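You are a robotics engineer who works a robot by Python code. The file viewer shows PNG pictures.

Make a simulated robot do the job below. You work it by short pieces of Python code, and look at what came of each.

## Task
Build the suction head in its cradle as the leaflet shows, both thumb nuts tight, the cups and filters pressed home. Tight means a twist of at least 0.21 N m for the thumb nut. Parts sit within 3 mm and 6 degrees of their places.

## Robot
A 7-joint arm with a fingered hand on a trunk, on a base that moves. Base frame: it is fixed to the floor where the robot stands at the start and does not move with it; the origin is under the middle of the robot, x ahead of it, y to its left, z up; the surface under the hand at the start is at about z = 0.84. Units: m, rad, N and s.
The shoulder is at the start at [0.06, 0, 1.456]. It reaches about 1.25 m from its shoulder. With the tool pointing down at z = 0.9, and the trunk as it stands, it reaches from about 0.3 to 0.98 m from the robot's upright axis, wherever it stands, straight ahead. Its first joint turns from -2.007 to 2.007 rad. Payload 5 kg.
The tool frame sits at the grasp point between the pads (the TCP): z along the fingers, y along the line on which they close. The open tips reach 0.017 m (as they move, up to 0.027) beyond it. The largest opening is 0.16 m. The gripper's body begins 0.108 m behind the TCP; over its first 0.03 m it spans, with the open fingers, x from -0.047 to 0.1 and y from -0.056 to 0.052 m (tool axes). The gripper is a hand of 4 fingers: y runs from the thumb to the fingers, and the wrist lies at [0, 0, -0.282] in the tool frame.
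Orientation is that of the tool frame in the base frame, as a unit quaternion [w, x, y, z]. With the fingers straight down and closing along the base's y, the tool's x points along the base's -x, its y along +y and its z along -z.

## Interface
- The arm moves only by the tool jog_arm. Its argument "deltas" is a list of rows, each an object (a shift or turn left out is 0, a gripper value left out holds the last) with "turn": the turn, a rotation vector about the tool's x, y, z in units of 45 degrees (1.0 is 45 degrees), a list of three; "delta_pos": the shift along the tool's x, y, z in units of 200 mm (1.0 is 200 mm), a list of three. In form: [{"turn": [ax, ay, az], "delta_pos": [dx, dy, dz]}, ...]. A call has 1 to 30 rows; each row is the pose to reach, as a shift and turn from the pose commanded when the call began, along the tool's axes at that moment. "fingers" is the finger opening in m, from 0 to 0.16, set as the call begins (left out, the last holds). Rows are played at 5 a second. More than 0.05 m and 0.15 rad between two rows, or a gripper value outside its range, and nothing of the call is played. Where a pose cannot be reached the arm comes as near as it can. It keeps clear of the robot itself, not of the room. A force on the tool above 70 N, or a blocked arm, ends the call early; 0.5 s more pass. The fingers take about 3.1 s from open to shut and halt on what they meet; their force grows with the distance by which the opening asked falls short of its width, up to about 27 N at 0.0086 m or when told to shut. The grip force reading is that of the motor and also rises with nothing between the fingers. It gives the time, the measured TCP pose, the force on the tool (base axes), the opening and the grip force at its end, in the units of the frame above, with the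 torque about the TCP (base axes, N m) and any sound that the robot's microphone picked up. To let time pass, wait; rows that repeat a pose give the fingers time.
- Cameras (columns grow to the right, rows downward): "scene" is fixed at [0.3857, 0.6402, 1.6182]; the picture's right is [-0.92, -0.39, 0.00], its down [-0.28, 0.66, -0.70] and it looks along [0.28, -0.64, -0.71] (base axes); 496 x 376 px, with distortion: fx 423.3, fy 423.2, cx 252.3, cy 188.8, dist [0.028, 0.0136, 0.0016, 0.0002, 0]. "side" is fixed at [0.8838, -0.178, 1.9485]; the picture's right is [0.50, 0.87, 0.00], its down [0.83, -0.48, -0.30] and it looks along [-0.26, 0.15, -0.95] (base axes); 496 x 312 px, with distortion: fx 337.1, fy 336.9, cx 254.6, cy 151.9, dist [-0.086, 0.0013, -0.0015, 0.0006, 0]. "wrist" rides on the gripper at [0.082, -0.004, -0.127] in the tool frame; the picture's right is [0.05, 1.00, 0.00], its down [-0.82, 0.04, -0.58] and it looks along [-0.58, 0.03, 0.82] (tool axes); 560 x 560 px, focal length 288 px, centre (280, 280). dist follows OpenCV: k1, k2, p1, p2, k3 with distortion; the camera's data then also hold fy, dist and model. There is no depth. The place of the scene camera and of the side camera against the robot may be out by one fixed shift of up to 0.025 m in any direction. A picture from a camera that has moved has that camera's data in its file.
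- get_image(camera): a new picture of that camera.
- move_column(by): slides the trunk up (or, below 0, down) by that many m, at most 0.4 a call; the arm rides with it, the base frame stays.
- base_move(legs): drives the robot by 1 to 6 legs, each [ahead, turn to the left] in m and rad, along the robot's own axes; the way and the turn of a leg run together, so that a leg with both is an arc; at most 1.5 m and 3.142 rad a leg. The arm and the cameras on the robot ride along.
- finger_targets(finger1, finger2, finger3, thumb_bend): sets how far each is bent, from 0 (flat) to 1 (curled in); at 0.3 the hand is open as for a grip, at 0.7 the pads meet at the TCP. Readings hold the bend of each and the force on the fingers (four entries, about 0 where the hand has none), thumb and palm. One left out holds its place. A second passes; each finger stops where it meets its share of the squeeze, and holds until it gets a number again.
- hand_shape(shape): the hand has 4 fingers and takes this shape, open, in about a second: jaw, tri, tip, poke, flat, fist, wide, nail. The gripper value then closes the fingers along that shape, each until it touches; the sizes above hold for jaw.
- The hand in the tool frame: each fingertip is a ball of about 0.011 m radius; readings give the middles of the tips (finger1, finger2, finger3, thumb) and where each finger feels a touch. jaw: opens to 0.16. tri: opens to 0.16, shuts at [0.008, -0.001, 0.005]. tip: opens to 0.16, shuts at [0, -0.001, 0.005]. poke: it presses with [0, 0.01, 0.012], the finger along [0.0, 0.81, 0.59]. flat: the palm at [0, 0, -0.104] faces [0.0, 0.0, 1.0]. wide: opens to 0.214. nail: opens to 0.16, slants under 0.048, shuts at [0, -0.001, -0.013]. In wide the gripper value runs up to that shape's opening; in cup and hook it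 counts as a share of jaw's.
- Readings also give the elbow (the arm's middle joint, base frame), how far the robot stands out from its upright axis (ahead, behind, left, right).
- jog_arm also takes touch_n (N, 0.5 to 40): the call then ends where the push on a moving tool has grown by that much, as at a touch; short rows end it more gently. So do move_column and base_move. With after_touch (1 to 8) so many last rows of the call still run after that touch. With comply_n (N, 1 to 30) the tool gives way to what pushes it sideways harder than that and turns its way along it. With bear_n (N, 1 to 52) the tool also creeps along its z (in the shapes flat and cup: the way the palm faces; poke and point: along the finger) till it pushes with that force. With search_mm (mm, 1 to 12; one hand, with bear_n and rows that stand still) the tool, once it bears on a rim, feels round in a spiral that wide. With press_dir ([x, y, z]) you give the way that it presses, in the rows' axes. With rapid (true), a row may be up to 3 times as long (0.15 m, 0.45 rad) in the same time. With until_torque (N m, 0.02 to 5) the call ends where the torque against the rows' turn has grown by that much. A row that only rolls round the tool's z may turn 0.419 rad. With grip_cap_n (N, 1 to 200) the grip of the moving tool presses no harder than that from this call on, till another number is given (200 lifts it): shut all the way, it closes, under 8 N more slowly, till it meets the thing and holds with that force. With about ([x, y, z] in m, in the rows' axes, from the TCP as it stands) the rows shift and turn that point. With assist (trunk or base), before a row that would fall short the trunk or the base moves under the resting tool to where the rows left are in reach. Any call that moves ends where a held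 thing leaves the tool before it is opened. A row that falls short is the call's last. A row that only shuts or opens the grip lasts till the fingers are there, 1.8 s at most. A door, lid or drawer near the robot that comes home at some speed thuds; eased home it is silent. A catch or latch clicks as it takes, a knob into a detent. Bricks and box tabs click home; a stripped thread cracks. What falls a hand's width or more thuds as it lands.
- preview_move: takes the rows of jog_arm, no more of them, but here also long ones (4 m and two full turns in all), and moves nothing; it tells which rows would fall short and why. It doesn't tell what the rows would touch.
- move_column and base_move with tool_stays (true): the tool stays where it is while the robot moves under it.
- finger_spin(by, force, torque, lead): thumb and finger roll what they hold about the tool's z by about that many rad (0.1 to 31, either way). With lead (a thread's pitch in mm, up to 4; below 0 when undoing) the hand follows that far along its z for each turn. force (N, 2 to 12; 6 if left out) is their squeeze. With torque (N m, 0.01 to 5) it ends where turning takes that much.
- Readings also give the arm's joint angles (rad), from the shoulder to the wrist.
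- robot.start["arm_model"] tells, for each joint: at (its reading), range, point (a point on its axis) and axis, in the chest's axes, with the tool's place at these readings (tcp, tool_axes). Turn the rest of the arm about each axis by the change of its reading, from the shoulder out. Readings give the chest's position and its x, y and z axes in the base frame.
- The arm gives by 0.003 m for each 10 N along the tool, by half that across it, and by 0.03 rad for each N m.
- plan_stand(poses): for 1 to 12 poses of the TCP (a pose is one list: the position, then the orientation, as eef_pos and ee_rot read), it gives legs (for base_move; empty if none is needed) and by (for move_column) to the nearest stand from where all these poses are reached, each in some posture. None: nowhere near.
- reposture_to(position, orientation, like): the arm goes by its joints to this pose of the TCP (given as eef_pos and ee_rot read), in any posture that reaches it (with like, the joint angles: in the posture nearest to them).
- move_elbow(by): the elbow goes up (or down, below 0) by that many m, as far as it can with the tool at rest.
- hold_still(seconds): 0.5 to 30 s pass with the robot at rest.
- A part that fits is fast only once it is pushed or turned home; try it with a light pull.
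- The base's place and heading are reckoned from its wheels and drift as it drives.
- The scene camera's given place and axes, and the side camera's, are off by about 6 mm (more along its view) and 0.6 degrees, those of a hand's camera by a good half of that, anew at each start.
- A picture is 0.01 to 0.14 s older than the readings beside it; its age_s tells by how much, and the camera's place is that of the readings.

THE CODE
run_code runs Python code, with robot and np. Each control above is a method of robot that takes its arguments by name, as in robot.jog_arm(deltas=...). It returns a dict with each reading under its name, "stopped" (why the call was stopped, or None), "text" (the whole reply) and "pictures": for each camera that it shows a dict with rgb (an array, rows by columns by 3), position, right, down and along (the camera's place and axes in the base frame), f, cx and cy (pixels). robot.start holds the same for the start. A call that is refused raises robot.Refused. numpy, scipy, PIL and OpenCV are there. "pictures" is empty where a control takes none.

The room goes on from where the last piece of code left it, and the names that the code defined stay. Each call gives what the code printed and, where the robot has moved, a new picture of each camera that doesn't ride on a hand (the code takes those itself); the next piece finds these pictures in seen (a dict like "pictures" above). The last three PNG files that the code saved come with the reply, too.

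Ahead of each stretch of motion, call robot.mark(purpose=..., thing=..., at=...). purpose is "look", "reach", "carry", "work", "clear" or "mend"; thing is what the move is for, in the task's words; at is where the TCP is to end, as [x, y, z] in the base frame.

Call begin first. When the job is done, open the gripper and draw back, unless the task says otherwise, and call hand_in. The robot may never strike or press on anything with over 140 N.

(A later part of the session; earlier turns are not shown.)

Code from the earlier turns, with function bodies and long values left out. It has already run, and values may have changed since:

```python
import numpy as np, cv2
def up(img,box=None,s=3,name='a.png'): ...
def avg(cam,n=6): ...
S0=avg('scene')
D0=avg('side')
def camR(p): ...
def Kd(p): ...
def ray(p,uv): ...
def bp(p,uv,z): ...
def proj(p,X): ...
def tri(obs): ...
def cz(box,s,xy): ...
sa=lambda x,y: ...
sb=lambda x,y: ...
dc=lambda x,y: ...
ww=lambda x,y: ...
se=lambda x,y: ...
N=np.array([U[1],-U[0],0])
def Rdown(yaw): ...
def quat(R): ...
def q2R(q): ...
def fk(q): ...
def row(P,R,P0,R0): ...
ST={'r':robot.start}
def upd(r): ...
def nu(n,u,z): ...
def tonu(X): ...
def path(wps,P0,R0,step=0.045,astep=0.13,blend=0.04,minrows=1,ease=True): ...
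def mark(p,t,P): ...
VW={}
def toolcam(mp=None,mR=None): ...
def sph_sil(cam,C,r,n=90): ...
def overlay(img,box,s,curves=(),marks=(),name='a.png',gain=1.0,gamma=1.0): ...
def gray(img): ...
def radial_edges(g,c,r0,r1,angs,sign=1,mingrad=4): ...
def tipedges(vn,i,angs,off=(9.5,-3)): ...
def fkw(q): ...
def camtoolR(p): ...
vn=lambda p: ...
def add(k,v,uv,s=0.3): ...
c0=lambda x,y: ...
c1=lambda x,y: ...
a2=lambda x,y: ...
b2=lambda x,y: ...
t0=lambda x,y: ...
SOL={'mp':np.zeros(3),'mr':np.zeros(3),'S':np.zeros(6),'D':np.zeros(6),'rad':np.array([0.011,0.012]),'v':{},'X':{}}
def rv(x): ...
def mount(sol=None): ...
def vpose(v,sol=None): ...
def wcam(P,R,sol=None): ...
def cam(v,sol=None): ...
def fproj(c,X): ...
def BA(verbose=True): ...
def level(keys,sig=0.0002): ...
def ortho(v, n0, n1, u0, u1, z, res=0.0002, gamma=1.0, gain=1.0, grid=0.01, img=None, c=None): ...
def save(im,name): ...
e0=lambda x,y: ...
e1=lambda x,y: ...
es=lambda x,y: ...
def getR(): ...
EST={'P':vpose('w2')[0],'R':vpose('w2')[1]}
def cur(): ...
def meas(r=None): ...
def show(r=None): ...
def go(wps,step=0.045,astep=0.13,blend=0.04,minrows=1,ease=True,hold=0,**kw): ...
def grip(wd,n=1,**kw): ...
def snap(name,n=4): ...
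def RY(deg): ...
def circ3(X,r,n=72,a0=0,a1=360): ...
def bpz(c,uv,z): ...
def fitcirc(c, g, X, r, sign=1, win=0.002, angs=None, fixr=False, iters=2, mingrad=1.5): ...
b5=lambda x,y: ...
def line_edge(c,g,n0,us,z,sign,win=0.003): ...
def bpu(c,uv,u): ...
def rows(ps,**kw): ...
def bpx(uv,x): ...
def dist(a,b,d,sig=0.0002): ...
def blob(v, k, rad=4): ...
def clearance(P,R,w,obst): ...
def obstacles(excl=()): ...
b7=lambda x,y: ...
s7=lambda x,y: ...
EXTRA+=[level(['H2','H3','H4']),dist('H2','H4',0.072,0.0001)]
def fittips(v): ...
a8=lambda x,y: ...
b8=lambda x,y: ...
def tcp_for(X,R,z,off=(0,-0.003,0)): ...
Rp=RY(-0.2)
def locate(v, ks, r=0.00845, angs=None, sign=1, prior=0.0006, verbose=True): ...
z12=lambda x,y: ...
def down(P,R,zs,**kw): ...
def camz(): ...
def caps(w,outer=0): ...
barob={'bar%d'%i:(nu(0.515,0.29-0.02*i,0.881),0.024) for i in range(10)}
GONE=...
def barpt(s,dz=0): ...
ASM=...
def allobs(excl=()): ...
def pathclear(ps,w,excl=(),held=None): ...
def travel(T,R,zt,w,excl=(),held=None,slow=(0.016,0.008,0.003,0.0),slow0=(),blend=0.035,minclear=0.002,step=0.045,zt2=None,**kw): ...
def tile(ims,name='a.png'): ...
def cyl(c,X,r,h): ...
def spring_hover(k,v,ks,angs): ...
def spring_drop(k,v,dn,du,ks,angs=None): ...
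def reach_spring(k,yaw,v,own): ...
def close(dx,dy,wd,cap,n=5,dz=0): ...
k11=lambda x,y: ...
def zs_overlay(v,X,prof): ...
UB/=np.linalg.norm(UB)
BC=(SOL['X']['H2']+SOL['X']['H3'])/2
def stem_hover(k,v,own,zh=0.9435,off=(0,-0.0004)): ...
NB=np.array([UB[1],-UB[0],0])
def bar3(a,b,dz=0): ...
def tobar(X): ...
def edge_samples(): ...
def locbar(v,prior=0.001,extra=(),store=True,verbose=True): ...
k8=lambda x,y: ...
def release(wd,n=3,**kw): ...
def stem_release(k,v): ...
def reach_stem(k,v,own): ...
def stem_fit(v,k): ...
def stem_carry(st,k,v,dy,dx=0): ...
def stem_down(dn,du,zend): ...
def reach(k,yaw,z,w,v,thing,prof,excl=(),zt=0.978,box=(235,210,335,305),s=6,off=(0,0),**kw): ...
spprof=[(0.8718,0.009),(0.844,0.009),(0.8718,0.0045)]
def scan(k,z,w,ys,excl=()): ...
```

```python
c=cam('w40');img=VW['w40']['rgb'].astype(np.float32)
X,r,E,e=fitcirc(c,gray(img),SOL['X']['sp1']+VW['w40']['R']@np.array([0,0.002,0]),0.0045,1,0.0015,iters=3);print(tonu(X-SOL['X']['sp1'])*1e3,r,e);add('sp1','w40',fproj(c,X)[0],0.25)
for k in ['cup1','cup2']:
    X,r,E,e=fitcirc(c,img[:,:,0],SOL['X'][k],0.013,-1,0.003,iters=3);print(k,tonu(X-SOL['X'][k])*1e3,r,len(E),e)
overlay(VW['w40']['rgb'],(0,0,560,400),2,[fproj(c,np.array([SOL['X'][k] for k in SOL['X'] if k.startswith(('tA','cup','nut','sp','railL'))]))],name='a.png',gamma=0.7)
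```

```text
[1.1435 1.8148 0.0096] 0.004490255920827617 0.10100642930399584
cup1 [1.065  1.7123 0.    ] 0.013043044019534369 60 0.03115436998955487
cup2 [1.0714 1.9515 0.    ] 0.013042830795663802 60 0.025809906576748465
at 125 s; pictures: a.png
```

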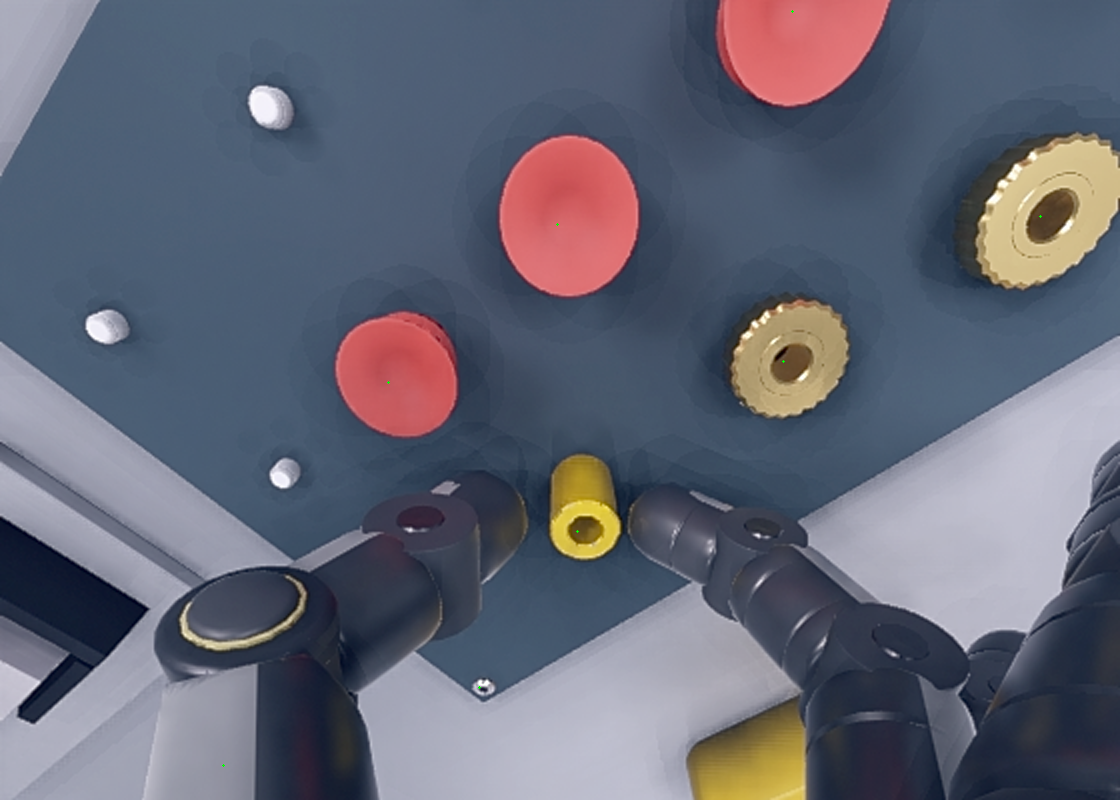

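```python
for k in ['cup1','cup2']:
    X,r,E,e=fitcirc(c,img[:,:,0],SOL['X'][k],0.013,-1,0.003,iters=3);add(k,'w40',fproj(c,X)[0],0.2)
X,r,E,e=fitcirc(c,img[:,:,0],SOL['X']['cup3']+nu(.001,.0018,0),0.013,-1,0.002,iters=3,angs=np.arange(-90,30,5),fixr=True);print(len(E),e);add('cup3','w40',fproj(c,X)[0],0.4)
for k in ['nut1','nut2']:
    X,r,E,e=fitcirc(c,gray(img),SOL['X'][k]+nu(.001,.0018,0),0.0045,1,0.0015,iters=3);print(k,r,e);add(k,'w40',fproj(c,X)[0],0.3)
add('tA1','w40',ww(484,688),.4)
add('s1','w16',cz((225,210),7,(427,376)),.3);add('s3','w19',cz((225,210),5,(301,270)),.3);add('s2','w22',cz((225,210),5,(316,271)),.3);add('s4','w9',cz((220,210),7,(438.5,396)),.3);add('tA2','w9',cz((220,210),7,(427,692)),.3)
for v,ks in [('w19',['cup1']),('w22',['cup1']),('w16',['sp1'])]:
    cc=cam(v);im=VW[v]['rgb'].astype(np.float32)
    for k in ks:
        X,r,E,e=fitcirc(cc,im[:,:,0],SOL['X'][k],0.013 if k[0]=='c' else 0.009,-1,0.003,iters=3);print(v,k,tonu(X-SOL['X'][k])*1e3,r,len(E),e)
        if e<0.12: add(k,v,fproj(cc,X)[0],0.25)
for v,k,xy,box,s in [('w26','st1',(380,778),(235,190),7),('w31','st2',(756-484,510),(245,215),6),('w34','st3',(756-484,510),(245,215),6),('w37','st4',(752-484,511),(245,215),6)]: add(k,v,cz(box,s,xy),.4)
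add('tB1','w26',cz((235,190),7,(654,42)),.3);add('tB1','w25',cz((180,80),4,(558,375)),.3);add('st1','w25',cz((180,80),4,(427,668)),.4);add('st2','w25',cz((180,80),4,(407,916)),.4);add('tB4','w25',cz((180,80),4,(465,1083)),.4);add('cr_d','w25',cz((180,80),4,(352,2)),.5)
add('tB4','w34',cz((245,215),6,(879-484,607)),.4)
keep={k:v.copy() for k,v in SOL['v'].items()}
BA(False)
for v in ['w8','w9','w11','w16','w17','w19','w22','w25','w26','w31','w37','w40']: print(v,np.round(tonu(SOL['v'][v][:3])*1e3,1),end='; ')
def rebar():
    global UB,BC,NB
    SOL['X']['H1']=SOL['X']['H2']+(SOL['X']['H2']-SOL['X']['H4'])/2
    UB=(SOL['X']['H4']-SOL['X']['H2']);UB[2]=0;UB/=np.linalg.norm(UB);BC=(SOL['X']['H2']+SOL['X']['H3'])/2;BC[2]=np.mean([SOL['X'][k][2] for k in('H2','H3','H4')]);NB=np.array([UB[1],-UB[0],0])
rebar();print(tonu(BC),tonu(UB))
for k in ['sp1','sp2','cup1','cup2','cup3','cup4','nut1','nut2','f1','f2','p1','p6']: print(k,tonu(SOL['X'][k]))
```

```text
24 0.04208562292814904
nut1 0.004864396385403321 0.11049039115373352
nut2 0.004943635886817658 0.05127806128122195
w19 cup1 [-0.5216  1.2221  0.    ] 0.013061724354455297 60 0.04152048406548623
w22 cup1 [0.3257 0.4377 0.    ] 0.01306021493283017 60 0.03261760373141336
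w16 sp1 [-0.0137  0.7165  0.    ] 0.009080574909765323 60 0.08177405441482048
cost 87.2 n 756 mount mm [-0.7644 -4.5119 -0.5474] +- [0.3404 0.3661 0.602 ] deg [-0.0706 -0.2113  0.1424] +- [0.0721 0.0637 0.0578] rad [0.0105 0.0122]
w8 [0.1 0.8 0.8]; w9 [-0.   0.6 -0.4]; w11 [-0.3  0.4  0.3]; w16 [-0.2 -0.3 -0.3]; w17 [-0.6 -0.3  0. ]; w19 [ 0.4 -0.6 -0.1]; w22 [-0.   0.1 -0.1]; w25 [ 0.  -0.1  0.2]; w26 [ 0.6 -0.4 -0.3]; w31 [ 0.1  0.  -0. ]; w37 [ 0.2  0.2 -0.2]; w40 [-0.3 -0.9  0.1]; [0.5146 0.1589 0.8813] [0.0059 1.     0.    ]
sp1 [0.5996 0.4617 0.8726]
sp2 [0.4987 0.5628 0.8726]
cup1 [0.5421 0.4541 0.8737]
cup2 [0.5424 0.5021 0.8737]
cup3 [0.5427 0.5501 0.8737]
cup4 [0.544  0.5978 0.8737]
nut1 [0.5997 0.5241 0.8613]
nut2 [0.6061 0.5795 0.8613]
f1 [ 0.5155 -0.1226  0.8755]
f2 [ 0.5246 -0.1601  0.8756]
p1 [0.9567 0.3391 0.8474]
p6 [0.9661 0.5305 0.8474]
at 125 s; pictures: none, as the robot has not moved
```

```python
def refresh_asm():
    ASM['studL']=(bar3(0,0.096,0.0497),0.0045);ASM['studR']=(bar3(0,-0.096,0.0497),0.0045)
refresh_asm()
def yel(img): img=img.astype(np.float32);return img[:,:,0]-img[:,:,2]
def spacer_fit(v,s,ztop):
    c=cam(v);P,R=vpose(v);img=VW[v]['rgb'];H=bar3(0,s)
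    X0=P+R@np.array([0,0,0]);X0[2]=P[2]+ztop
    X,r,E,e=fitcirc(c,gray(img),X0,0.0045,1,0.0025,iters=4)
    B0=X-[0,0,0.028]
    B,rb,E2,e2=fitcirc(c,yel(img),B0,0.009,-1,0.002,angs=np.arange(10,171,5),fixr=True,iters=3)
    print('top',np.round((tobar(X)-tobar(H))*1e3,2),round(r*1e3,2),round(e,2),'bottom',np.round((tobar(B)-tobar(H))*1e3,2),len(E2),round(e2,2))
    cv=[fproj(c,circ3(X,0.009,48)),fproj(c,circ3(X,0.0045,24)),(fproj(c,circ3(B,0.009,48)),1),(fproj(c,circ3(H,0.004,24)),2),(fproj(c,circ3(H+[0,0,.0497],0.003,24)),3)]
    return overlay(img,(250,175,325,300),7,cv,name=None,gamma=0.8)
def spacer_carry(k,s,v,dy,dx=0,ztop=0.0005):
    r=close(dx,dy,0.006,10,n=4)
    assert r['finger forces'][1]>4
    GONE.add(k);H=bar3(0,s);T=tcp_for(H,Rp,0.9625,(0,-0.0002));mark('carry','spacer onto the stud',np.r_[T[:2],0.909])
    travel(T,Rp,0.988,0.016,held=(0.009,0.028),blend=0.03,slow=(0.012,0.005,0.0015,0.0),slow0=(0.004,0.014),minclear=0.001)
    p=snap(v);locbar(v);tile([spacer_fit(v,s,ztop)])
spacer_carry('sp1',-0.096,'w41',0.0019)
```

```text
t 125.9 est [0.6006 0.4619 0.872 ] eef-est [-0.9  1.3  0.1] fk-est [ 0.2 -1.5 -2.8] rot [ 0.  0. 48.] F [0.2 0.4 0.1] T [-0.02  0.02  0.  ] w 0.0129 gf 10.7 ff [0.0, 8.6, 0.0, 0.0, 8.7, 0.0] stop None
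   > mean force: [-0.22, 0.03, 0.09]
   > touch: [-, [-0.001, 0.0074, 0.0057], -, [0.0002, -0.0078, 0.0042]]
   trunk [-0.813, 0.177]
rows 17 clear (np.float64(0.001820246616623505), 'peg7', 'held', 0)
t 129.9 est [0.5142 0.0629 0.9625] eef-est [-1.2  0.5 -0.1] fk-est [-0.1 -0.7 -3. ] rot [ 0.   0.  -0.2] F [ 0.7 -0.9 -0.7] T [-0.01 -0.   -0.01] w 0.0128 gf 9.7 ff [0.0, 8.6, 0.0, 0.0, 8.7, 0.0] stop None
   > touch: [-, [-0.0004, 0.0076, 0.0061], -, [-0.0005, -0.0085, 0.0041]]
   trunk [-0.813, 0.177]
w41 cam-est [-1.3 -0.6 -0.9] Rerr deg [-0.21 -0.09  0.16]
locbar w41 d [-0.51 -0.03 -0.39] before [0. 0. 0.] n 94 ends 0 res 0.19 sd [0.42 1.   0.34]
top [ 0.51 -0.47 81.32] 4.56 0.1 bottom [-0.68 -1.35 53.32] 33 0.05
at 130 s; pictures: scene, side, a.png
```

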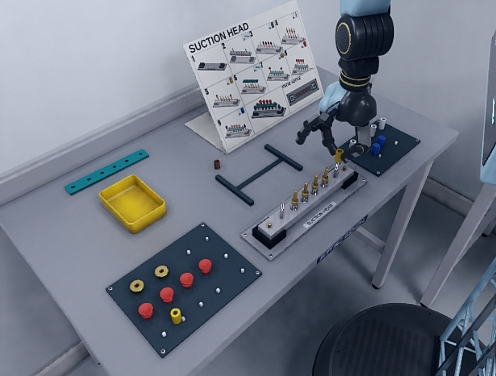

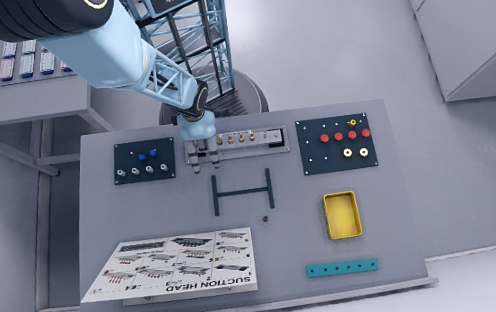

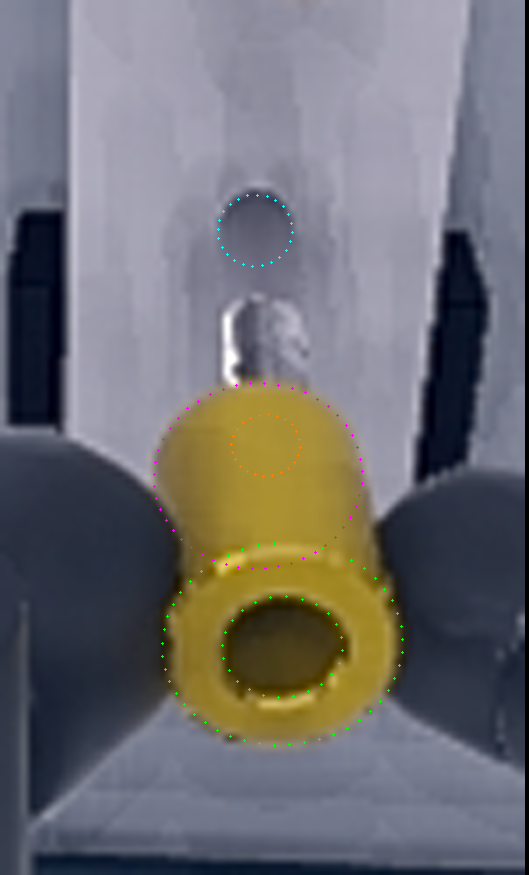

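```python
def slide(d0,d1,zs,i0,i1,**kw):
    # shift d0 at first, blending to d1 between rows i0 and i1
    P,R=cur();ps=[]
    for i,z in enumerate(zs):
        t=np.clip((i-i0)/(i1-i0),0,1);d=np.array(d0)*(1-t)+np.array(d1)*t
        ps.append((np.r_[(P+nu(d[0],d[1],0))[:2],z],R))
    r=rows(ps,**kw)
    if r['stopped']:
        z=r['eef_pos'][2]+0.0005;j=np.argmin(np.abs(np.array(zs)-z));EST['P']=np.r_[ps[j][0][:2],z]
    return r
zsp=[0.9618,0.9603,0.9583,0.9563,0.9535,0.950,0.9455,0.9405,0.9355,0.9305,0.9255,0.9205,0.916,0.9125,0.9105,0.9095]
r=slide((0.0004,0.0017),(-0.0003,0.0013),zsp,4,9,touch_n=4)
p=snap('w42');locbar('w42');tile([spacer_fit('w42',-0.096,0.0005)])
```

```text
t 133.4 est [0.5139 0.0642 0.9095] eef-est [ 0.4  0.8 -0.3] fk-est [ 1.  -1.1 -2.3] rot [ 0.   0.  -0.2] F [ 0.4 -0.5 -0.7] T [-0.03 -0.04 -0.02] w 0.0129 gf 10.4 ff [0.0, 9.2, 0.0, 0.0, 8.7, 0.1] stop None
   > touch: [-, [-0.0002, 0.0093, 0.0061], -, [-0.0007, -0.0077, 0.0037]]
   trunk [-0.813, 0.177]
w42 cam-est [ 0.8 -1.1  1.3] Rerr deg [-0.28 -0.28  0.18]
locbar w42 d [-0.4  -0.2   0.34] before [0. 0. 0.] n 116 ends 35 res 0.2 sd [0.08 0.21 0.23]
top [ 0.95  0.34 29.05] 3.68 0.2 bottom [-0.42 -0.66  1.05] 33 0.06
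at 133 s; pictures: scene, side, a.png
```

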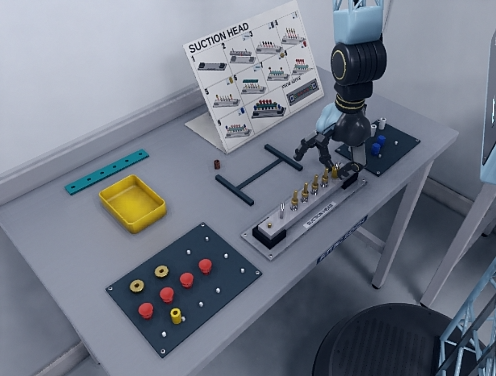

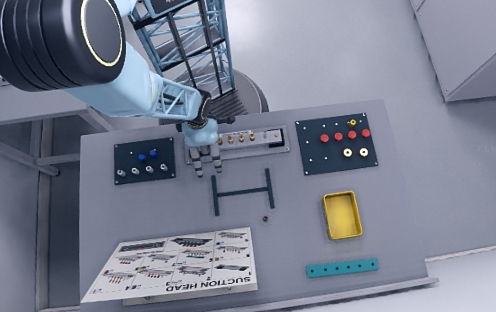

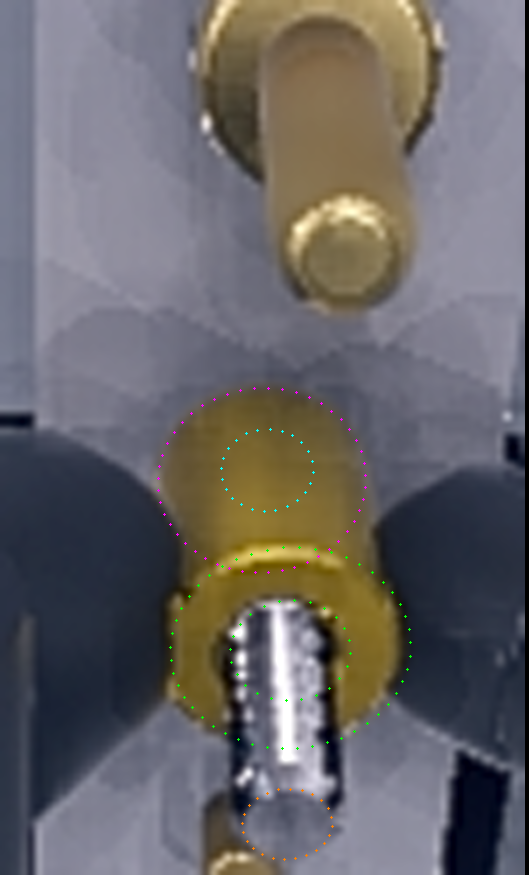

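```python
mark('clear','spacer on the far stud',EST['P']);release(0.029)
ASM['spR']=(bar3(0,-0.096,0.028),0.009)
spprof=[(0.8726,0.009),(0.8446,0.009),(0.8726,0.0045)]
tile([reach('sp2',68,0.873,0.029,'w43','yellow spacer',spprof,off=(0,-0.0005))])
```

```text
t 135.5 est [0.5139 0.0642 0.9095] eef-est [ 0.4  1.  -0.5] fk-est [-0.1 -0.9 -3. ] rot [ 0.   0.  -0.2] F [-0.7  0.  -0.4] T [0.01 0.   0.02] w 0.0296 gf 0.0 ff [0.1, 0.0, 0.0, 0.0, 0.0, 0.0] stop None
   > mean force: [0.06, -0.19, 0.24]
   trunk [-0.813, 0.177]
rows 19 clear (np.float64(0.0034685240824937676), 'spR', 0, 0)
t 139.6 est [0.4988 0.5632 0.873 ] eef-est [ 0.1  1.8 -1.3] fk-est [ 0.7 -0.7 -3.2] rot [ 0.  0. 68.] F [ 0.7  0.4 -0.4] T [0.   0.   0.02] w 0.0296 gf 0.0 ff [0.0, 0.0, 0.1, 0.1, 0.1, 0.0] stop None
   trunk [-0.813, 0.177]
w43 cam-est [ 0.8  1.  -1.7] Rerr deg [-0.11 -0.23  0.03]
at 140 s; pictures: scene, side, a.png
```

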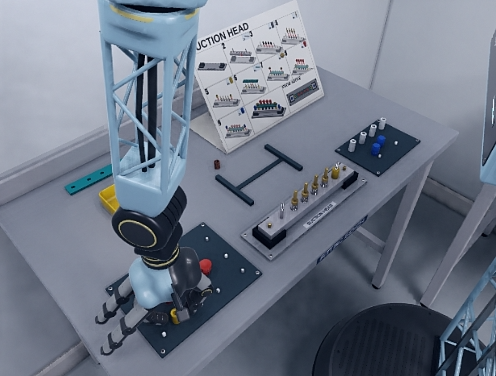

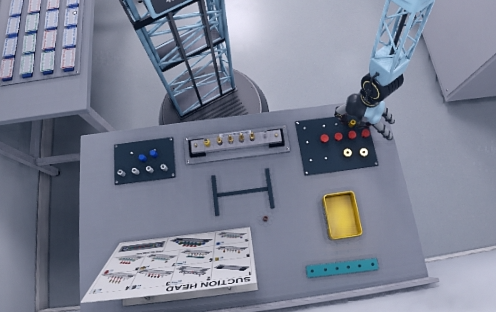

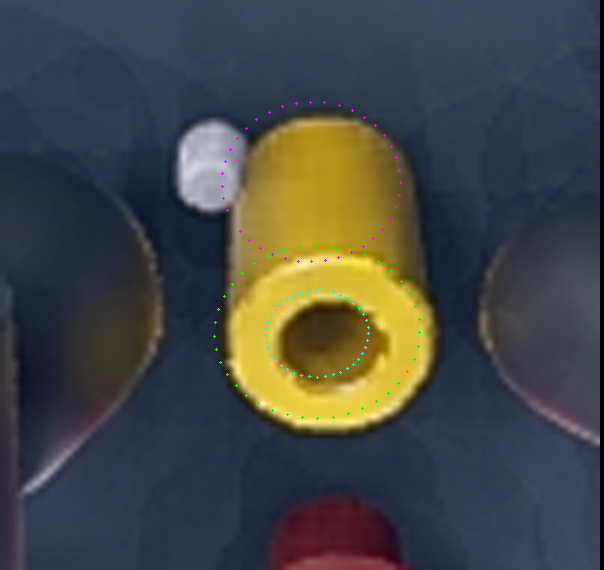

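```python
c=cam('w43');X,r,E,e=fitcirc(c,gray(VW['w43']['rgb']),SOL['X']['sp2'],0.0045,1,0.0025,iters=4);add('sp2','w43',fproj(c,X)[0],0.25)
def spacer_carry(k,s,v,dy,dx=0,ztop=0.0005):
    r=close(dx,dy,0.006,10,n=4)
    assert r['finger forces'][1]>4
    GONE.add(k);H=bar3(0,s);T=tcp_for(H,Rp,0.9625,(0,-0.0002));mark('carry','spacer onto the stud',np.r_[T[:2],0.909])
    travel(T,Rp,0.985,0.016,held=(0.009,0.028),blend=0.04,slow=(0.012,0.005,0.0015,0.0),slow0=(0.004,0.014),minclear=-0.0001)
    p=snap(v);locbar(v);tile([spacer_fit(v,s,ztop)])
spacer_carry('sp2',0.096,'w44',0.0008,-0.0004,0.0006)
```

```text
t 141.6 est [0.4995 0.5638 0.873 ] eef-est [-0.6  2.9 -2. ] fk-est [ 0.  -0.8 -3.5] rot [ 0.  0. 68.] F [-1.   0.4 -0.2] T [-0.01 -0.02 -0.02] w 0.0132 gf 9.9 ff [0.1, 8.5, 0.0, 0.0, 8.1, 0.0] stop None
   > mean force: [0.27, 0.09, 0.03]
   > touch: [-, [0.0018, 0.0086, 0.0062], -, [-0.0011, -0.0093, 0.0048]]
   trunk [-0.813, 0.177]
rows 18 clear (np.float64(0.00297871502041467), 'peg5', 'held', 0)
t 145.6 est [0.5153 0.2549 0.9625] eef-est [-0.4  1.9 -0.1] fk-est [ 1.1 -1.5 -2.2] rot [ 0.   0.  -0.2] F [-0.2  0.5 -0.2] T [-0.01 -0.03 -0.01] w 0.0131 gf 10.0 ff [0.0, 8.4, 0.0, 0.0, 8.2, 0.0] stop None
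   > touch: [-, [0.0004, 0.0079, 0.0054], -, [-0.0011, -0.0095, 0.0044]]
   trunk [-0.813, 0.177]
w44 cam-est [1.8 1.5 0.2] Rerr deg [-0.1  -0.18  0.05]
locbar w44 d [-0.35  0.28 -0.63] before [0. 0. 0.] n 193 ends 20 res 0.13 sd [0.21 0.52 0.33]
top [-0.31 -0.23 81.18] 4.6 0.1 bottom [-0.86 -1.31 53.18] 33 0.1
at 146 s; pictures: scene, side, a.png
```

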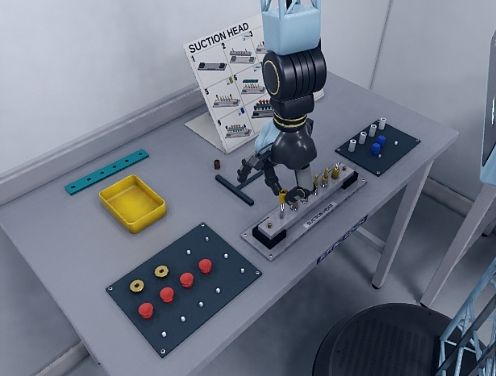

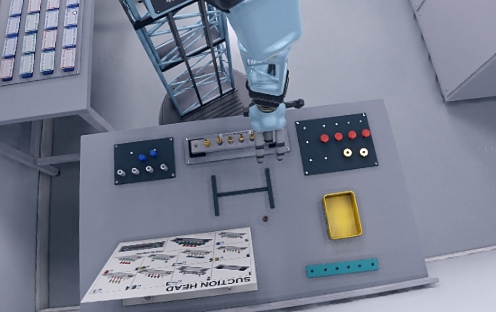

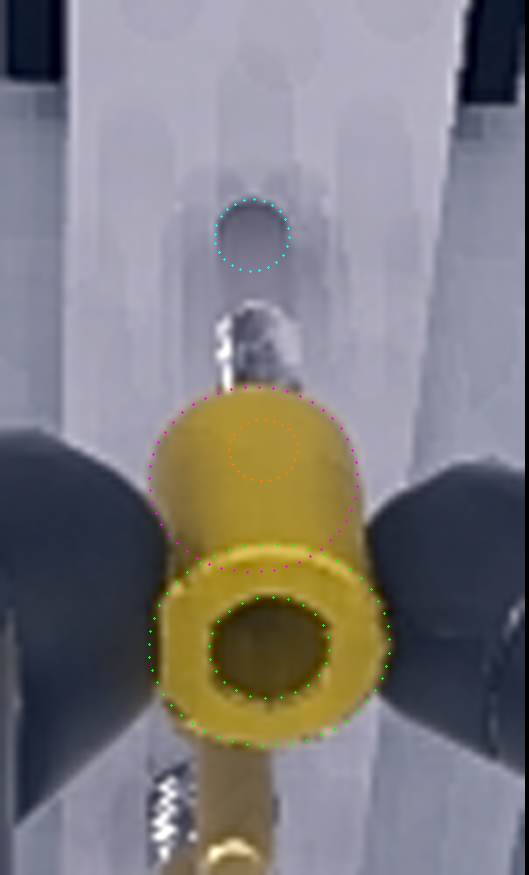

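```python
r=slide((0.0006,0.0008),(0.0002,0.0005),zsp,4,9,touch_n=4)
if not r['stopped'] or r['eef_pos'][2]<0.911:
    mark('clear','spacer on the near stud',EST['P']);release(0.040)
    ASM['spL']=(bar3(0,0.096,0.028),0.009)
p=snap('w45');locbar('w45')
overlay(p['rgb'],(180,0,400,480),2,name='a.png',gamma=0.8)
c=cam('S')
for q in [(116,417),(738,109),(794,160),(168,470),(168,484),(794,172)]:
    print(tonu(bp(c,se(*q),0.8474)))
```

```text
t 149.0 est [0.5155 0.2554 0.9095] eef-est [ 1.   2.2 -0.9] fk-est [ 0.2 -0.3 -1.8] rot [ 0.   0.  -0.2] F [ 0.  -0.3  0.1] T [-0.03  0.01 -0.03] w 0.0131 gf 10.3 ff [0.1, 8.6, 0.0, 0.0, 8.4, 0.0] stop None
   > touch: [-, [0.0007, 0.0085, 0.0054], -, [-0.0005, -0.0092, 0.0047]]
   trunk [-0.813, 0.177]
t 150.8 est [0.5155 0.2554 0.9095] eef-est [ 1.   2.3 -0.7] fk-est [ 0.6 -1.  -1.8] rot [ 0.   0.  -0.2] F [ 0.2  0.8 -0.4] T [0.05 0.02 0.01] w 0.0399 gf 0.2 ff [0.0, 0.0, 0.1, 0.1, 0.0, 0.0] stop None
   > mean force: [-0.15, -0.15, -0.08]
   trunk [-0.813, 0.177]
w45 cam-est [-0.2  1.6 -0.7] Rerr deg [-0.13 -0.12  0.16]
locbar w45 d [-0.21  1.06 -0.14] before [0. 0. 0.] n 202 ends 15 res 0.19 sd [0.23 0.54 0.24]
[0.9802 0.5463 0.8474]
[0.9724 0.3226 0.8474]
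[0.9366 0.3243 0.8474]
[0.9478 0.546  0.8474]
[0.9423 0.5489 0.8474]
[0.9315 0.3279 0.8474]
at 151 s; pictures: scene, side, a.png
```

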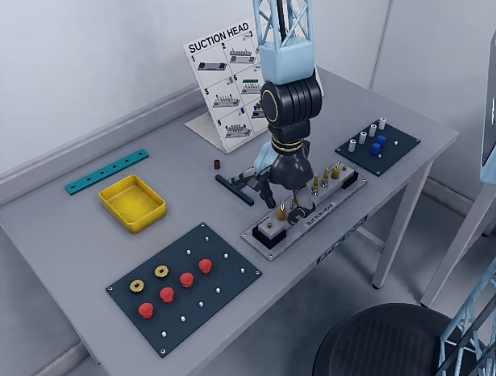

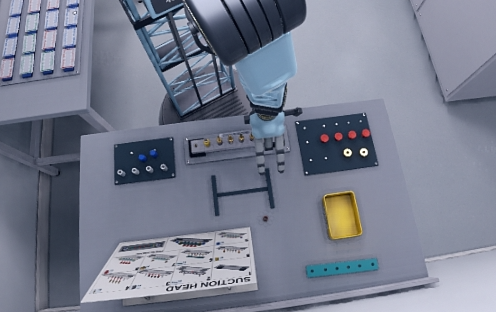

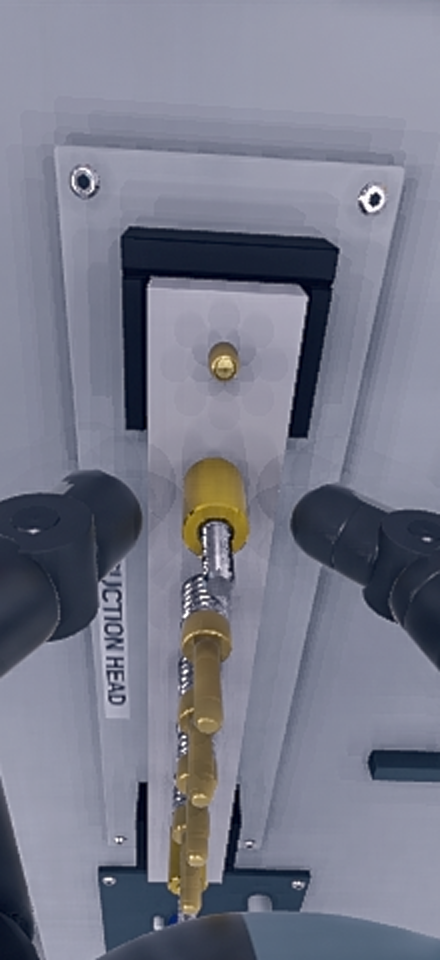

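```python
a=overlay(D0['rgb'],(250,235,496,312),5,name='a.png',gamma=0.9)
b=overlay(S0['rgb'],(0,90,220,240),5,name='b.png',gamma=0.9)
```

```text
at 151 s; pictures: a.png, b.png
```

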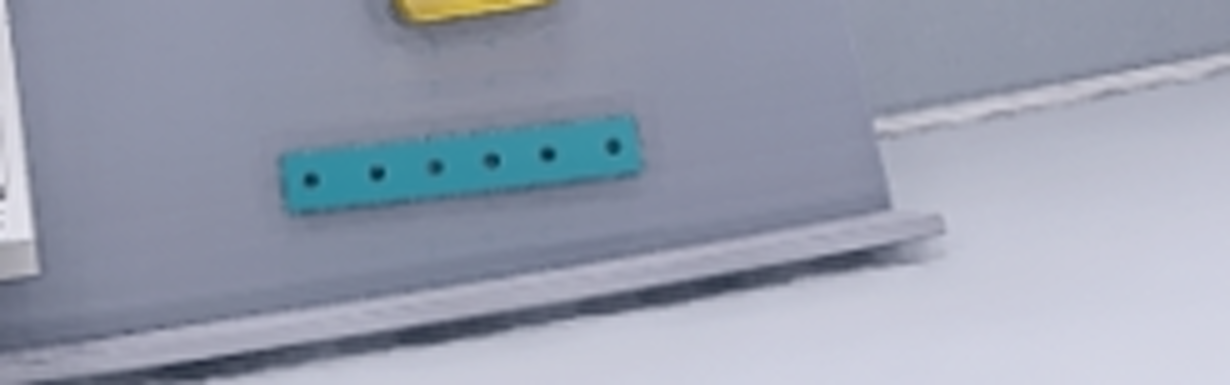

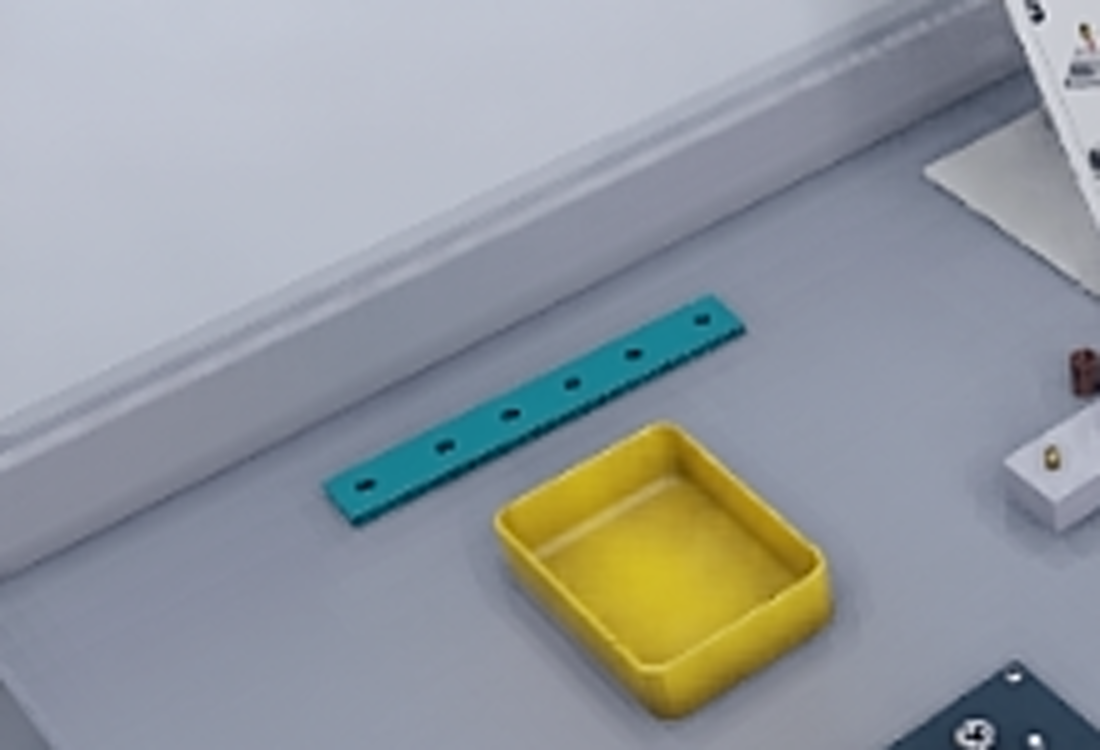

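```python
def bpn(c,uv,n):
    v=ray(c,uv);o=c['position'];return o+v*(n-o@N)/(v@N)
cS=cam('S');cD=cam('D');fs=lambda x,y:cz((0,90),5,(x,y));fd=lambda x,y:cz((250,235),5,(x,y))
for q in [(0,581),(500,330),(1020,68)]: print('junction',tonu(bp(cS,fs(*q),0.8405)))
nb=np.mean([tonu(bp(cS,fs(*q),0.8405))[0] for q in [(0,581),(500,330),(1020,68)]])
for q in [(0,472),(500,237),(950,22)]: print('top front',tonu(bpn(cS,fs(*q),nb)))
zb=tonu(bpn(cS,fs(500,237),nb))[2]
for q in [(0,449),(500,213)]: print('top back',tonu(bp(cS,fs(*q),zb)))
for q in [(940,212),(945,233),(500,273),(500,302)]: print('D',tonu(bp(cD,fd(*q),zb)))
print('wall foot',tonu(bp(cD,fd(1050,92),0.0)),tonu(bp(cD,fd(1050,104),0.08)))
print('leaflet foot',tonu(bp(cS,fs(923,173),0.842)))
```

```text
junction [1.0335 0.6842 0.8405]
junction [1.0329 0.4189 0.8405]
junction [1.031  0.0534 0.8405]
top front [1.0325 0.6608 0.8987]
top front [1.0325 0.4034 0.8965]
top front [1.0325 0.1015 0.8948]
top back [1.0508 0.6543 0.8965]
top back [1.0508 0.3927 0.8965]
D [1.0334 0.705  0.8965]
D [1.0458 0.7049 0.8965]
D [1.0228 0.4323 0.8965]
D [1.0388 0.429  0.8965]
wall foot [1.0536 1.3286 0.    ] [1.0592 1.2773 0.08  ]
leaflet foot [0.9847 0.1666 0.842 ]
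at 151 s; pictures: none, as the robot has not moved
```

```python
def RL(yaw,lean): # lean>0: wrist leans toward the robot (-n)
    R=RY(yaw);a=R[:,0];Q=rv(a*np.radians(lean))@R
    if (-Q[:,2])@N*lean>0: Q=rv(-a*np.radians(lean))@R
    return Q
PC=(SOL['X']['p1']+SOL['X']['p6'])/2;d=tonu(SOL['X']['p6']-SOL['X']['p1']);pyaw=-np.degrees(np.arctan2(d[0],d[1]));print(tonu(PC),pyaw)
R=RL(pyaw,2);T=nu(0.952,0.4348,0.925)
P0,R0=cur()
wps=[(np.r_[P0[:2],0.975],R0),(nu(0.93,0.425,0.975),R),(T,R)]
ps=path(wps,P0,R0,0.042,0.13,0.04);print(len(ps))
print(robot.preview_move(deltas=[row(P,R_,P0,R0) for P,R_ in ps]+[row(nu(0.962,0.4348,0.855),R,P0,R0)])['text'])
mark('reach','teal plate',np.r_[PC[:2],0.86])
r=upd(robot.hand_shape(shape='jaw'))
rows(ps,fingers=0.045,grip_cap_n=200)
p=snap('w46');print(ST['r']['fingertips']);c=cam('w46')
overlay(p['rgb'],(0,0,560,560),2,[fproj(c,np.array([SOL['X']['p%d'%i] for i in range(1,7)]))]+[(fproj(c,np.array([nu(1.0325,u,z) for u in np.arange(0.1,0.52,0.01)])),1) for z in (0.8405,0.897)],name='a.png',gamma=0.8)
```

```text
[0.9614 0.4348 0.8474] -2.815447779163388
15
every row is in reach
fingertips at the last pose, as now bent (base frame): [[1.181, 0.007, 0.877], [1.085, 0.02, 0.851], [1.154, -0.046, 0.875], [1.027, 0.047, 0.852]]
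t 155.3 est [0.952  0.4348 0.925 ] eef-est [-0.7  3.   1.5] fk-est [-0.   0.5 -1.4] rot [-0.05 -2.   -2.82] F [-0.1  0.6  0.7] T [0.02 0.04 0.  ] w 0.0458 gf 0.1 ff [0.1, 0.0, 0.0, 0.0, 0.1, 0.1] stop None
   trunk [-0.813, 0.177]
w46 cam-est [-0.1  1.7  2.4] Rerr deg [-0.03 -0.25 -0.08]
[[0.0299, 0.0327, 0.0065], [0.0005, 0.0325, 0.0062], [-0.0298, 0.0336, 0.0058], [-0.0004, -0.0366, 0.0036]]
at 155 s; pictures: scene, side, a.png
```

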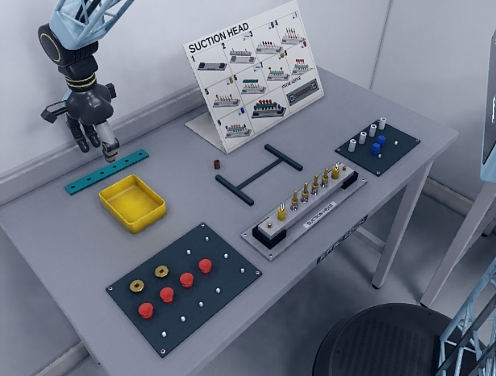

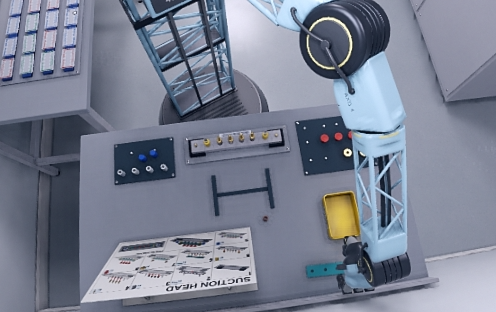

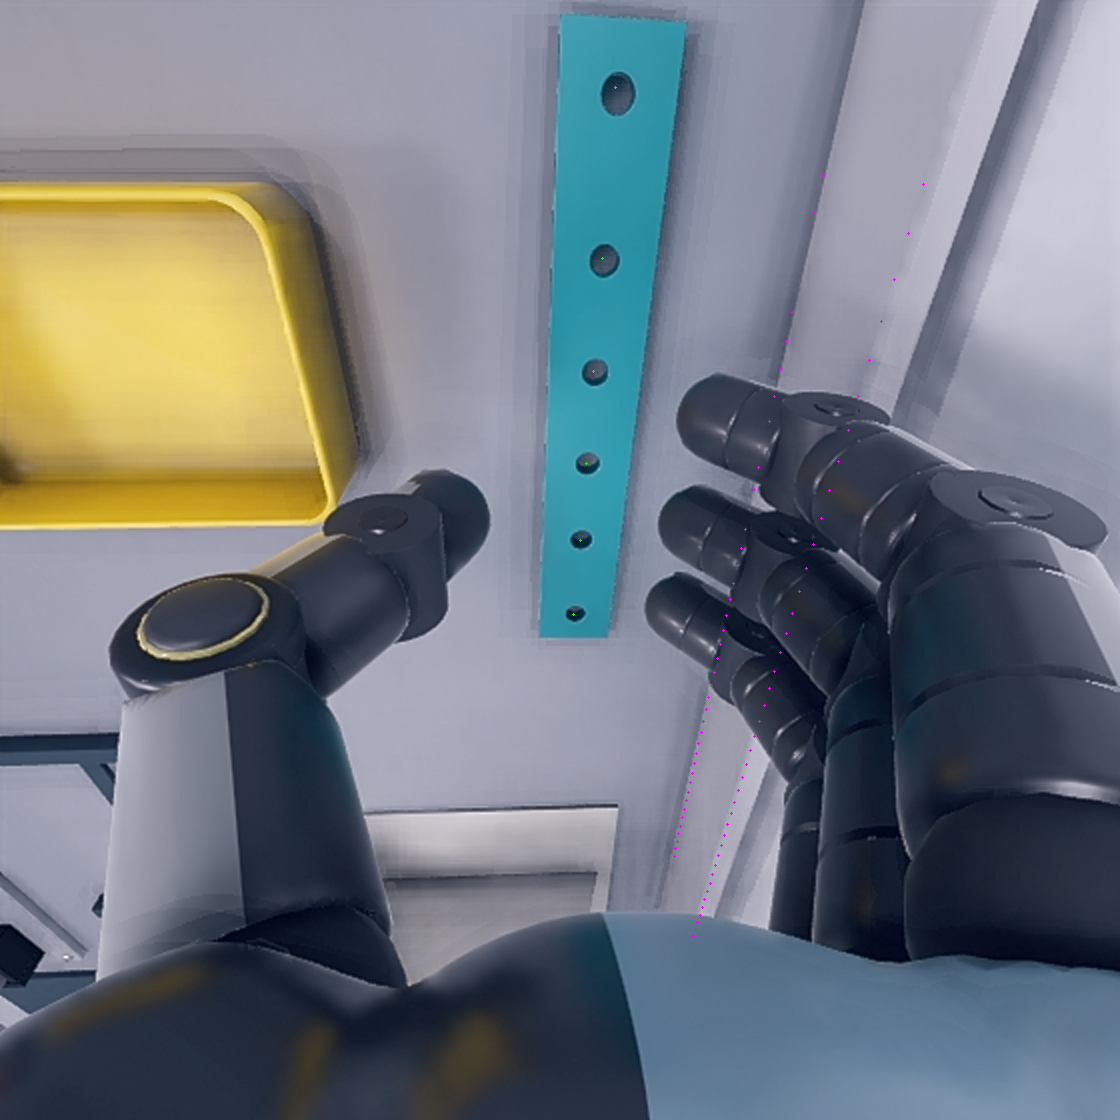

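```python
img=VW['w46']['rgb'].astype(np.float32);teal=img[:,:,1]+img[:,:,2]-2*img[:,:,0];c=cam('w46')
for i in range(1,7):
    k='p%d'%i;X,r,E,e=fitcirc(c,img[:,:,1],SOL['X'][k],0.0047,1,0.0025,iters=4);print(k,tonu(X),round(r*1e3,2),round(e,2));add(k,'w46',fproj(c,X)[0],0.3)
EXTRA+=[dist('p1','p6',0.192,0.0002)]
VW['w46']['sp']=0.001
BA(False);rebar();refresh_asm();print(SOL['v']['w46'],tonu(BC))
PC=(SOL['X']['p1']+SOL['X']['p6'])/2;d=tonu(SOL['X']['p6']-SOL['X']['p1']);pyaw=-np.degrees(np.arctan2(d[0],d[1]));print(tonu(PC),pyaw)
c=cam('w46')
for q in [(560,14),(686,23),(540,637),(607,638)]: print('corner',tonu(bpz(c,ww(*q),PC[2])[0]))
for q in [(862,0),(779,370)]: print('junction',tonu(bpz(c,ww(*q),0.8407)[0]))
for q in [(995,0),(870,385)]: print('top',tonu(bpn(c,ww(*q),1.032)))
print('tray rim',[tonu(bpz(c,ww(*q),0.878)[0]) for q in [(268,235),(330,505)]])
cv=[]
for k in ['p3','p4','p5']: cv+=[fproj(c,circ3(SOL['X'][k],0.0046,24)),(fproj(c,circ3(SOL['X'][k]-[0,0,0.006],0.0046,24)),1)]
overlay(VW['w46']['rgb'],(270,115,325,245),9,cv,name='a.png',gamma=0.8)
```

```text
p1 [0.9573 0.3397 0.8474] 4.53 0.1
p2 [0.9594 0.3812 0.8474] 4.56 0.06
p3 [0.9612 0.4167 0.8474] 4.67 0.09
p4 [0.963  0.4521 0.8474] 4.72 0.05
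p5 [0.9647 0.4876 0.8474] 4.76 0.06
p6 [0.9668 0.529  0.8474] 4.75 0.05
cost 89.9 n 783 mount mm [-0.6589 -4.5136 -0.6774] +- [0.3263 0.3498 0.5975] deg [-0.0673 -0.2058  0.1624] +- [0.0706 0.0634 0.0549] rad [0.0105 0.0122]
[ 0.0001  0.0008  0.0009 -0.      0.      0.    ] [0.5146 0.159  0.8814]
[0.9621 0.4342 0.8459] -2.877325196916588
corner [0.9507 0.5465 0.8459]
corner [0.9844 0.5448 0.8459]
corner [0.9404 0.3238 0.8459]
corner [0.9733 0.3218 0.8459]
junction [1.0331 0.5503 0.8407]
junction [1.0324 0.4504 0.8407]
top [1.032  0.5407 0.904 ]
top [1.032  0.4655 0.9026]
tray rim [array([0.8728, 0.4993, 0.878 ]), array([0.8701, 0.4182, 0.878 ])]
at 155 s; pictures: a.png
```

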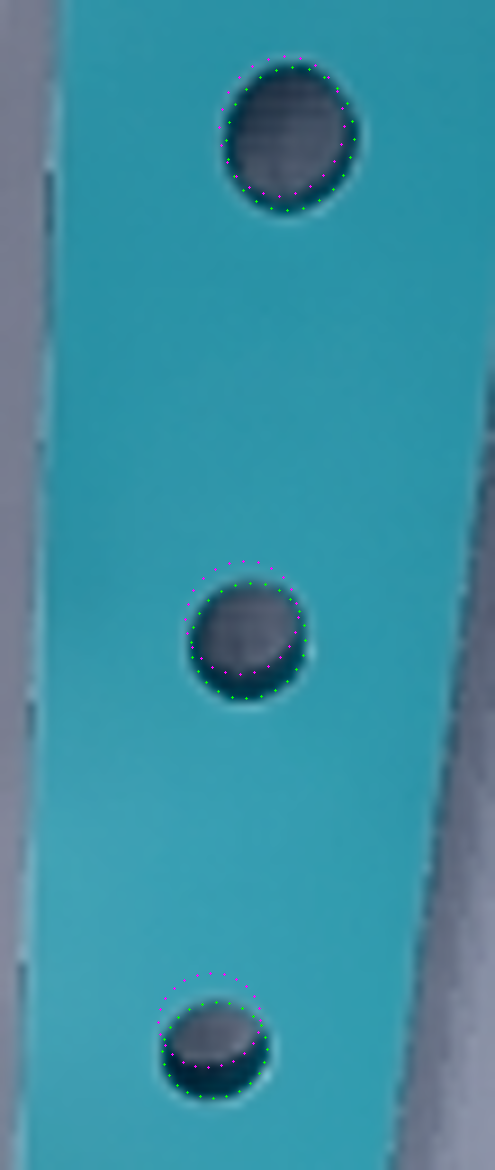

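```python
EST['P']=EST['P']+SOL['v']['w46'][:3]*0.5
R=RL(pyaw,2);Pg=nu(0.9612,0.4342,0)
ps=[(nu(0.9555,0.4345,0.917),R),(nu(0.9595,0.4342,0.903),R)]+[(np.r_[Pg[:2],z],R) for z in (0.888,0.876,0.868)]
rows(ps)
r=down(Pg,R,[0.865,0.863,0.8615,0.860,0.8587,0.8575,0.8563,0.855],touch_n=3)
p=snap('w47');print(r['fingertips']);c=cam('w47')
overlay(p['rgb'],(130,100,560,400),2.5,[fproj(c,circ3(SOL['X']['p%d'%i],0.0047,24)) for i in range(1,7)],name='a.png',gamma=0.7)
```

```text
t 156.7 est [0.9612 0.4342 0.868 ] eef-est [0.8 2.6 2.1] fk-est [ 0.6 -0.3 -2.6] rot [-0.05 -2.   -2.88] F [-0.2  0.5 -0.9] T [ 0.03 -0.01  0.  ] w 0.0458 gf 0.1 ff [0.0, 0.0, 0.0, 0.0, 0.1, 0.1] stop None
   trunk [-0.813, 0.177]
t 158.7 est [0.9612 0.4351 0.8606] eef-est [0. 0. 0.] fk-est [ 0.5 -2.7 -5. ] rot [-0.05 -2.   -2.88] F [ 0.  -0.6  1.8] T [-0.02  0.03  0.01] w 0.0458 gf 0.1 ff [0.0, 0.0, 0.1, 0.0, 0.9, 0.0] stop stopped in row 7: the force on the tool changed by as much as was asked; the commanded pose now lies on the row's line, as far along as the tool got
   > touch: [-, -, -, [-0.0018, -0.0403, 0.0176]]
   > stopped in row 7: the force on the tool changed by as much as was asked; the commanded pose now lies on the row's line, as far along as the tool got
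   trunk [-0.814, 0.176]
w47 cam-est [ 0.8  0.2 -1.1] Rerr deg [ 0.07 -0.25  0.09]
[[0.0299, 0.0327, 0.0065], [0.0005, 0.0325, 0.0062], [-0.0298, 0.0336, 0.0058], [-0.0004, -0.0366, 0.0036]]
at 159 s; pictures: scene, side, a.png
```

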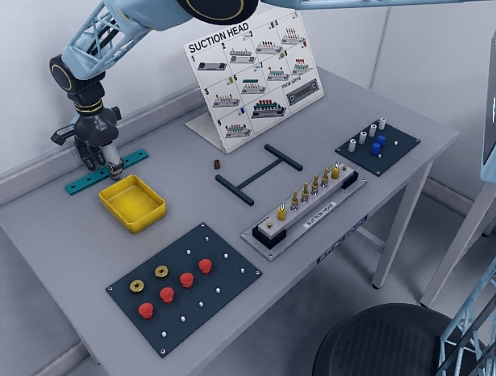

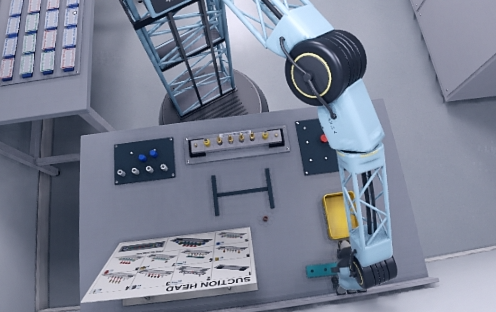

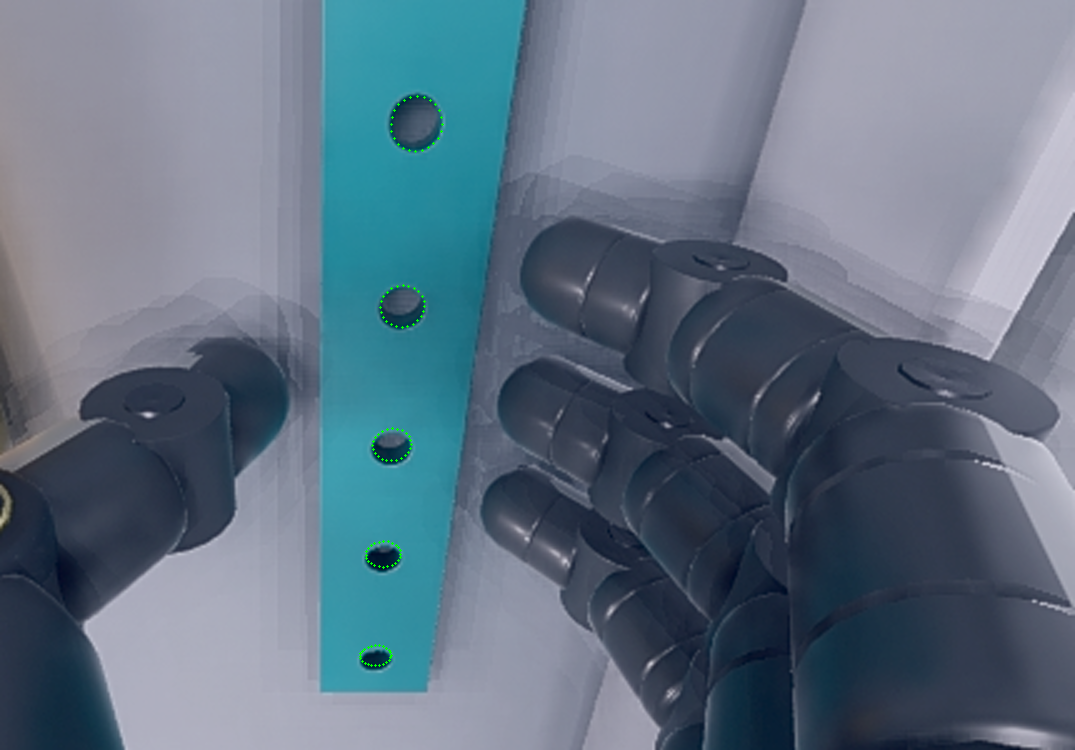

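```python
P,R=cur();R1=RL(pyaw,0.4)
mark('reach','teal plate',P)
r=rows([(P,RL(pyaw,1.6)),(P,RL(pyaw,1.0)),(P,R1),(P,R1),(P,R1),(P,R1),(P,R1),(P,R1)],fingers=0.0,grip_cap_n=7,bear_n=3)
EST['P']=np.r_[P[:2],r['eef_pos'][2]]
p=snap('w48');print(r['fingertips']);c=cam('w48')
overlay(p['rgb'],(180,140,420,380),4,[fproj(c,circ3(SOL['X']['p%d'%i],0.0047,24)) for i in range(1,7)],name='a.png',gamma=0.7)
```

```text
t 160.6 est [0.9619 0.4361 0.8624] eef-est [0. 0. 0.] fk-est [ 1.2 -2.7 -3.5] rot [-0.01 -0.4  -2.88] F [ 0.  -0.1  2.3] T [-0.05 -0.04  0.  ] w 0.0155 gf 7.3 ff [2.1, 1.7, 1.7, 0.0, 3.4, 0.1] stop None
   > mean force: [0.88, -0.31, 4.08]
   > touch: [[0.0288, 0.0154, 0.016], [-0.0007, 0.0157, 0.0154], [-0.0297, 0.0153, 0.0139], [0.003, -0.0191, 0.0176]]
   trunk [-0.814, 0.176]
w48 cam-est [ 0.8  0.2 -0.8] Rerr deg [-0.13 -0.49  0.09]
[[0.0301, 0.0169, 0.006], [-0.0002, 0.0173, 0.0059], [-0.0301, 0.018, 0.0056], [0.0013, -0.0163, 0.0027]]
at 161 s; pictures: scene, side, a.png
```

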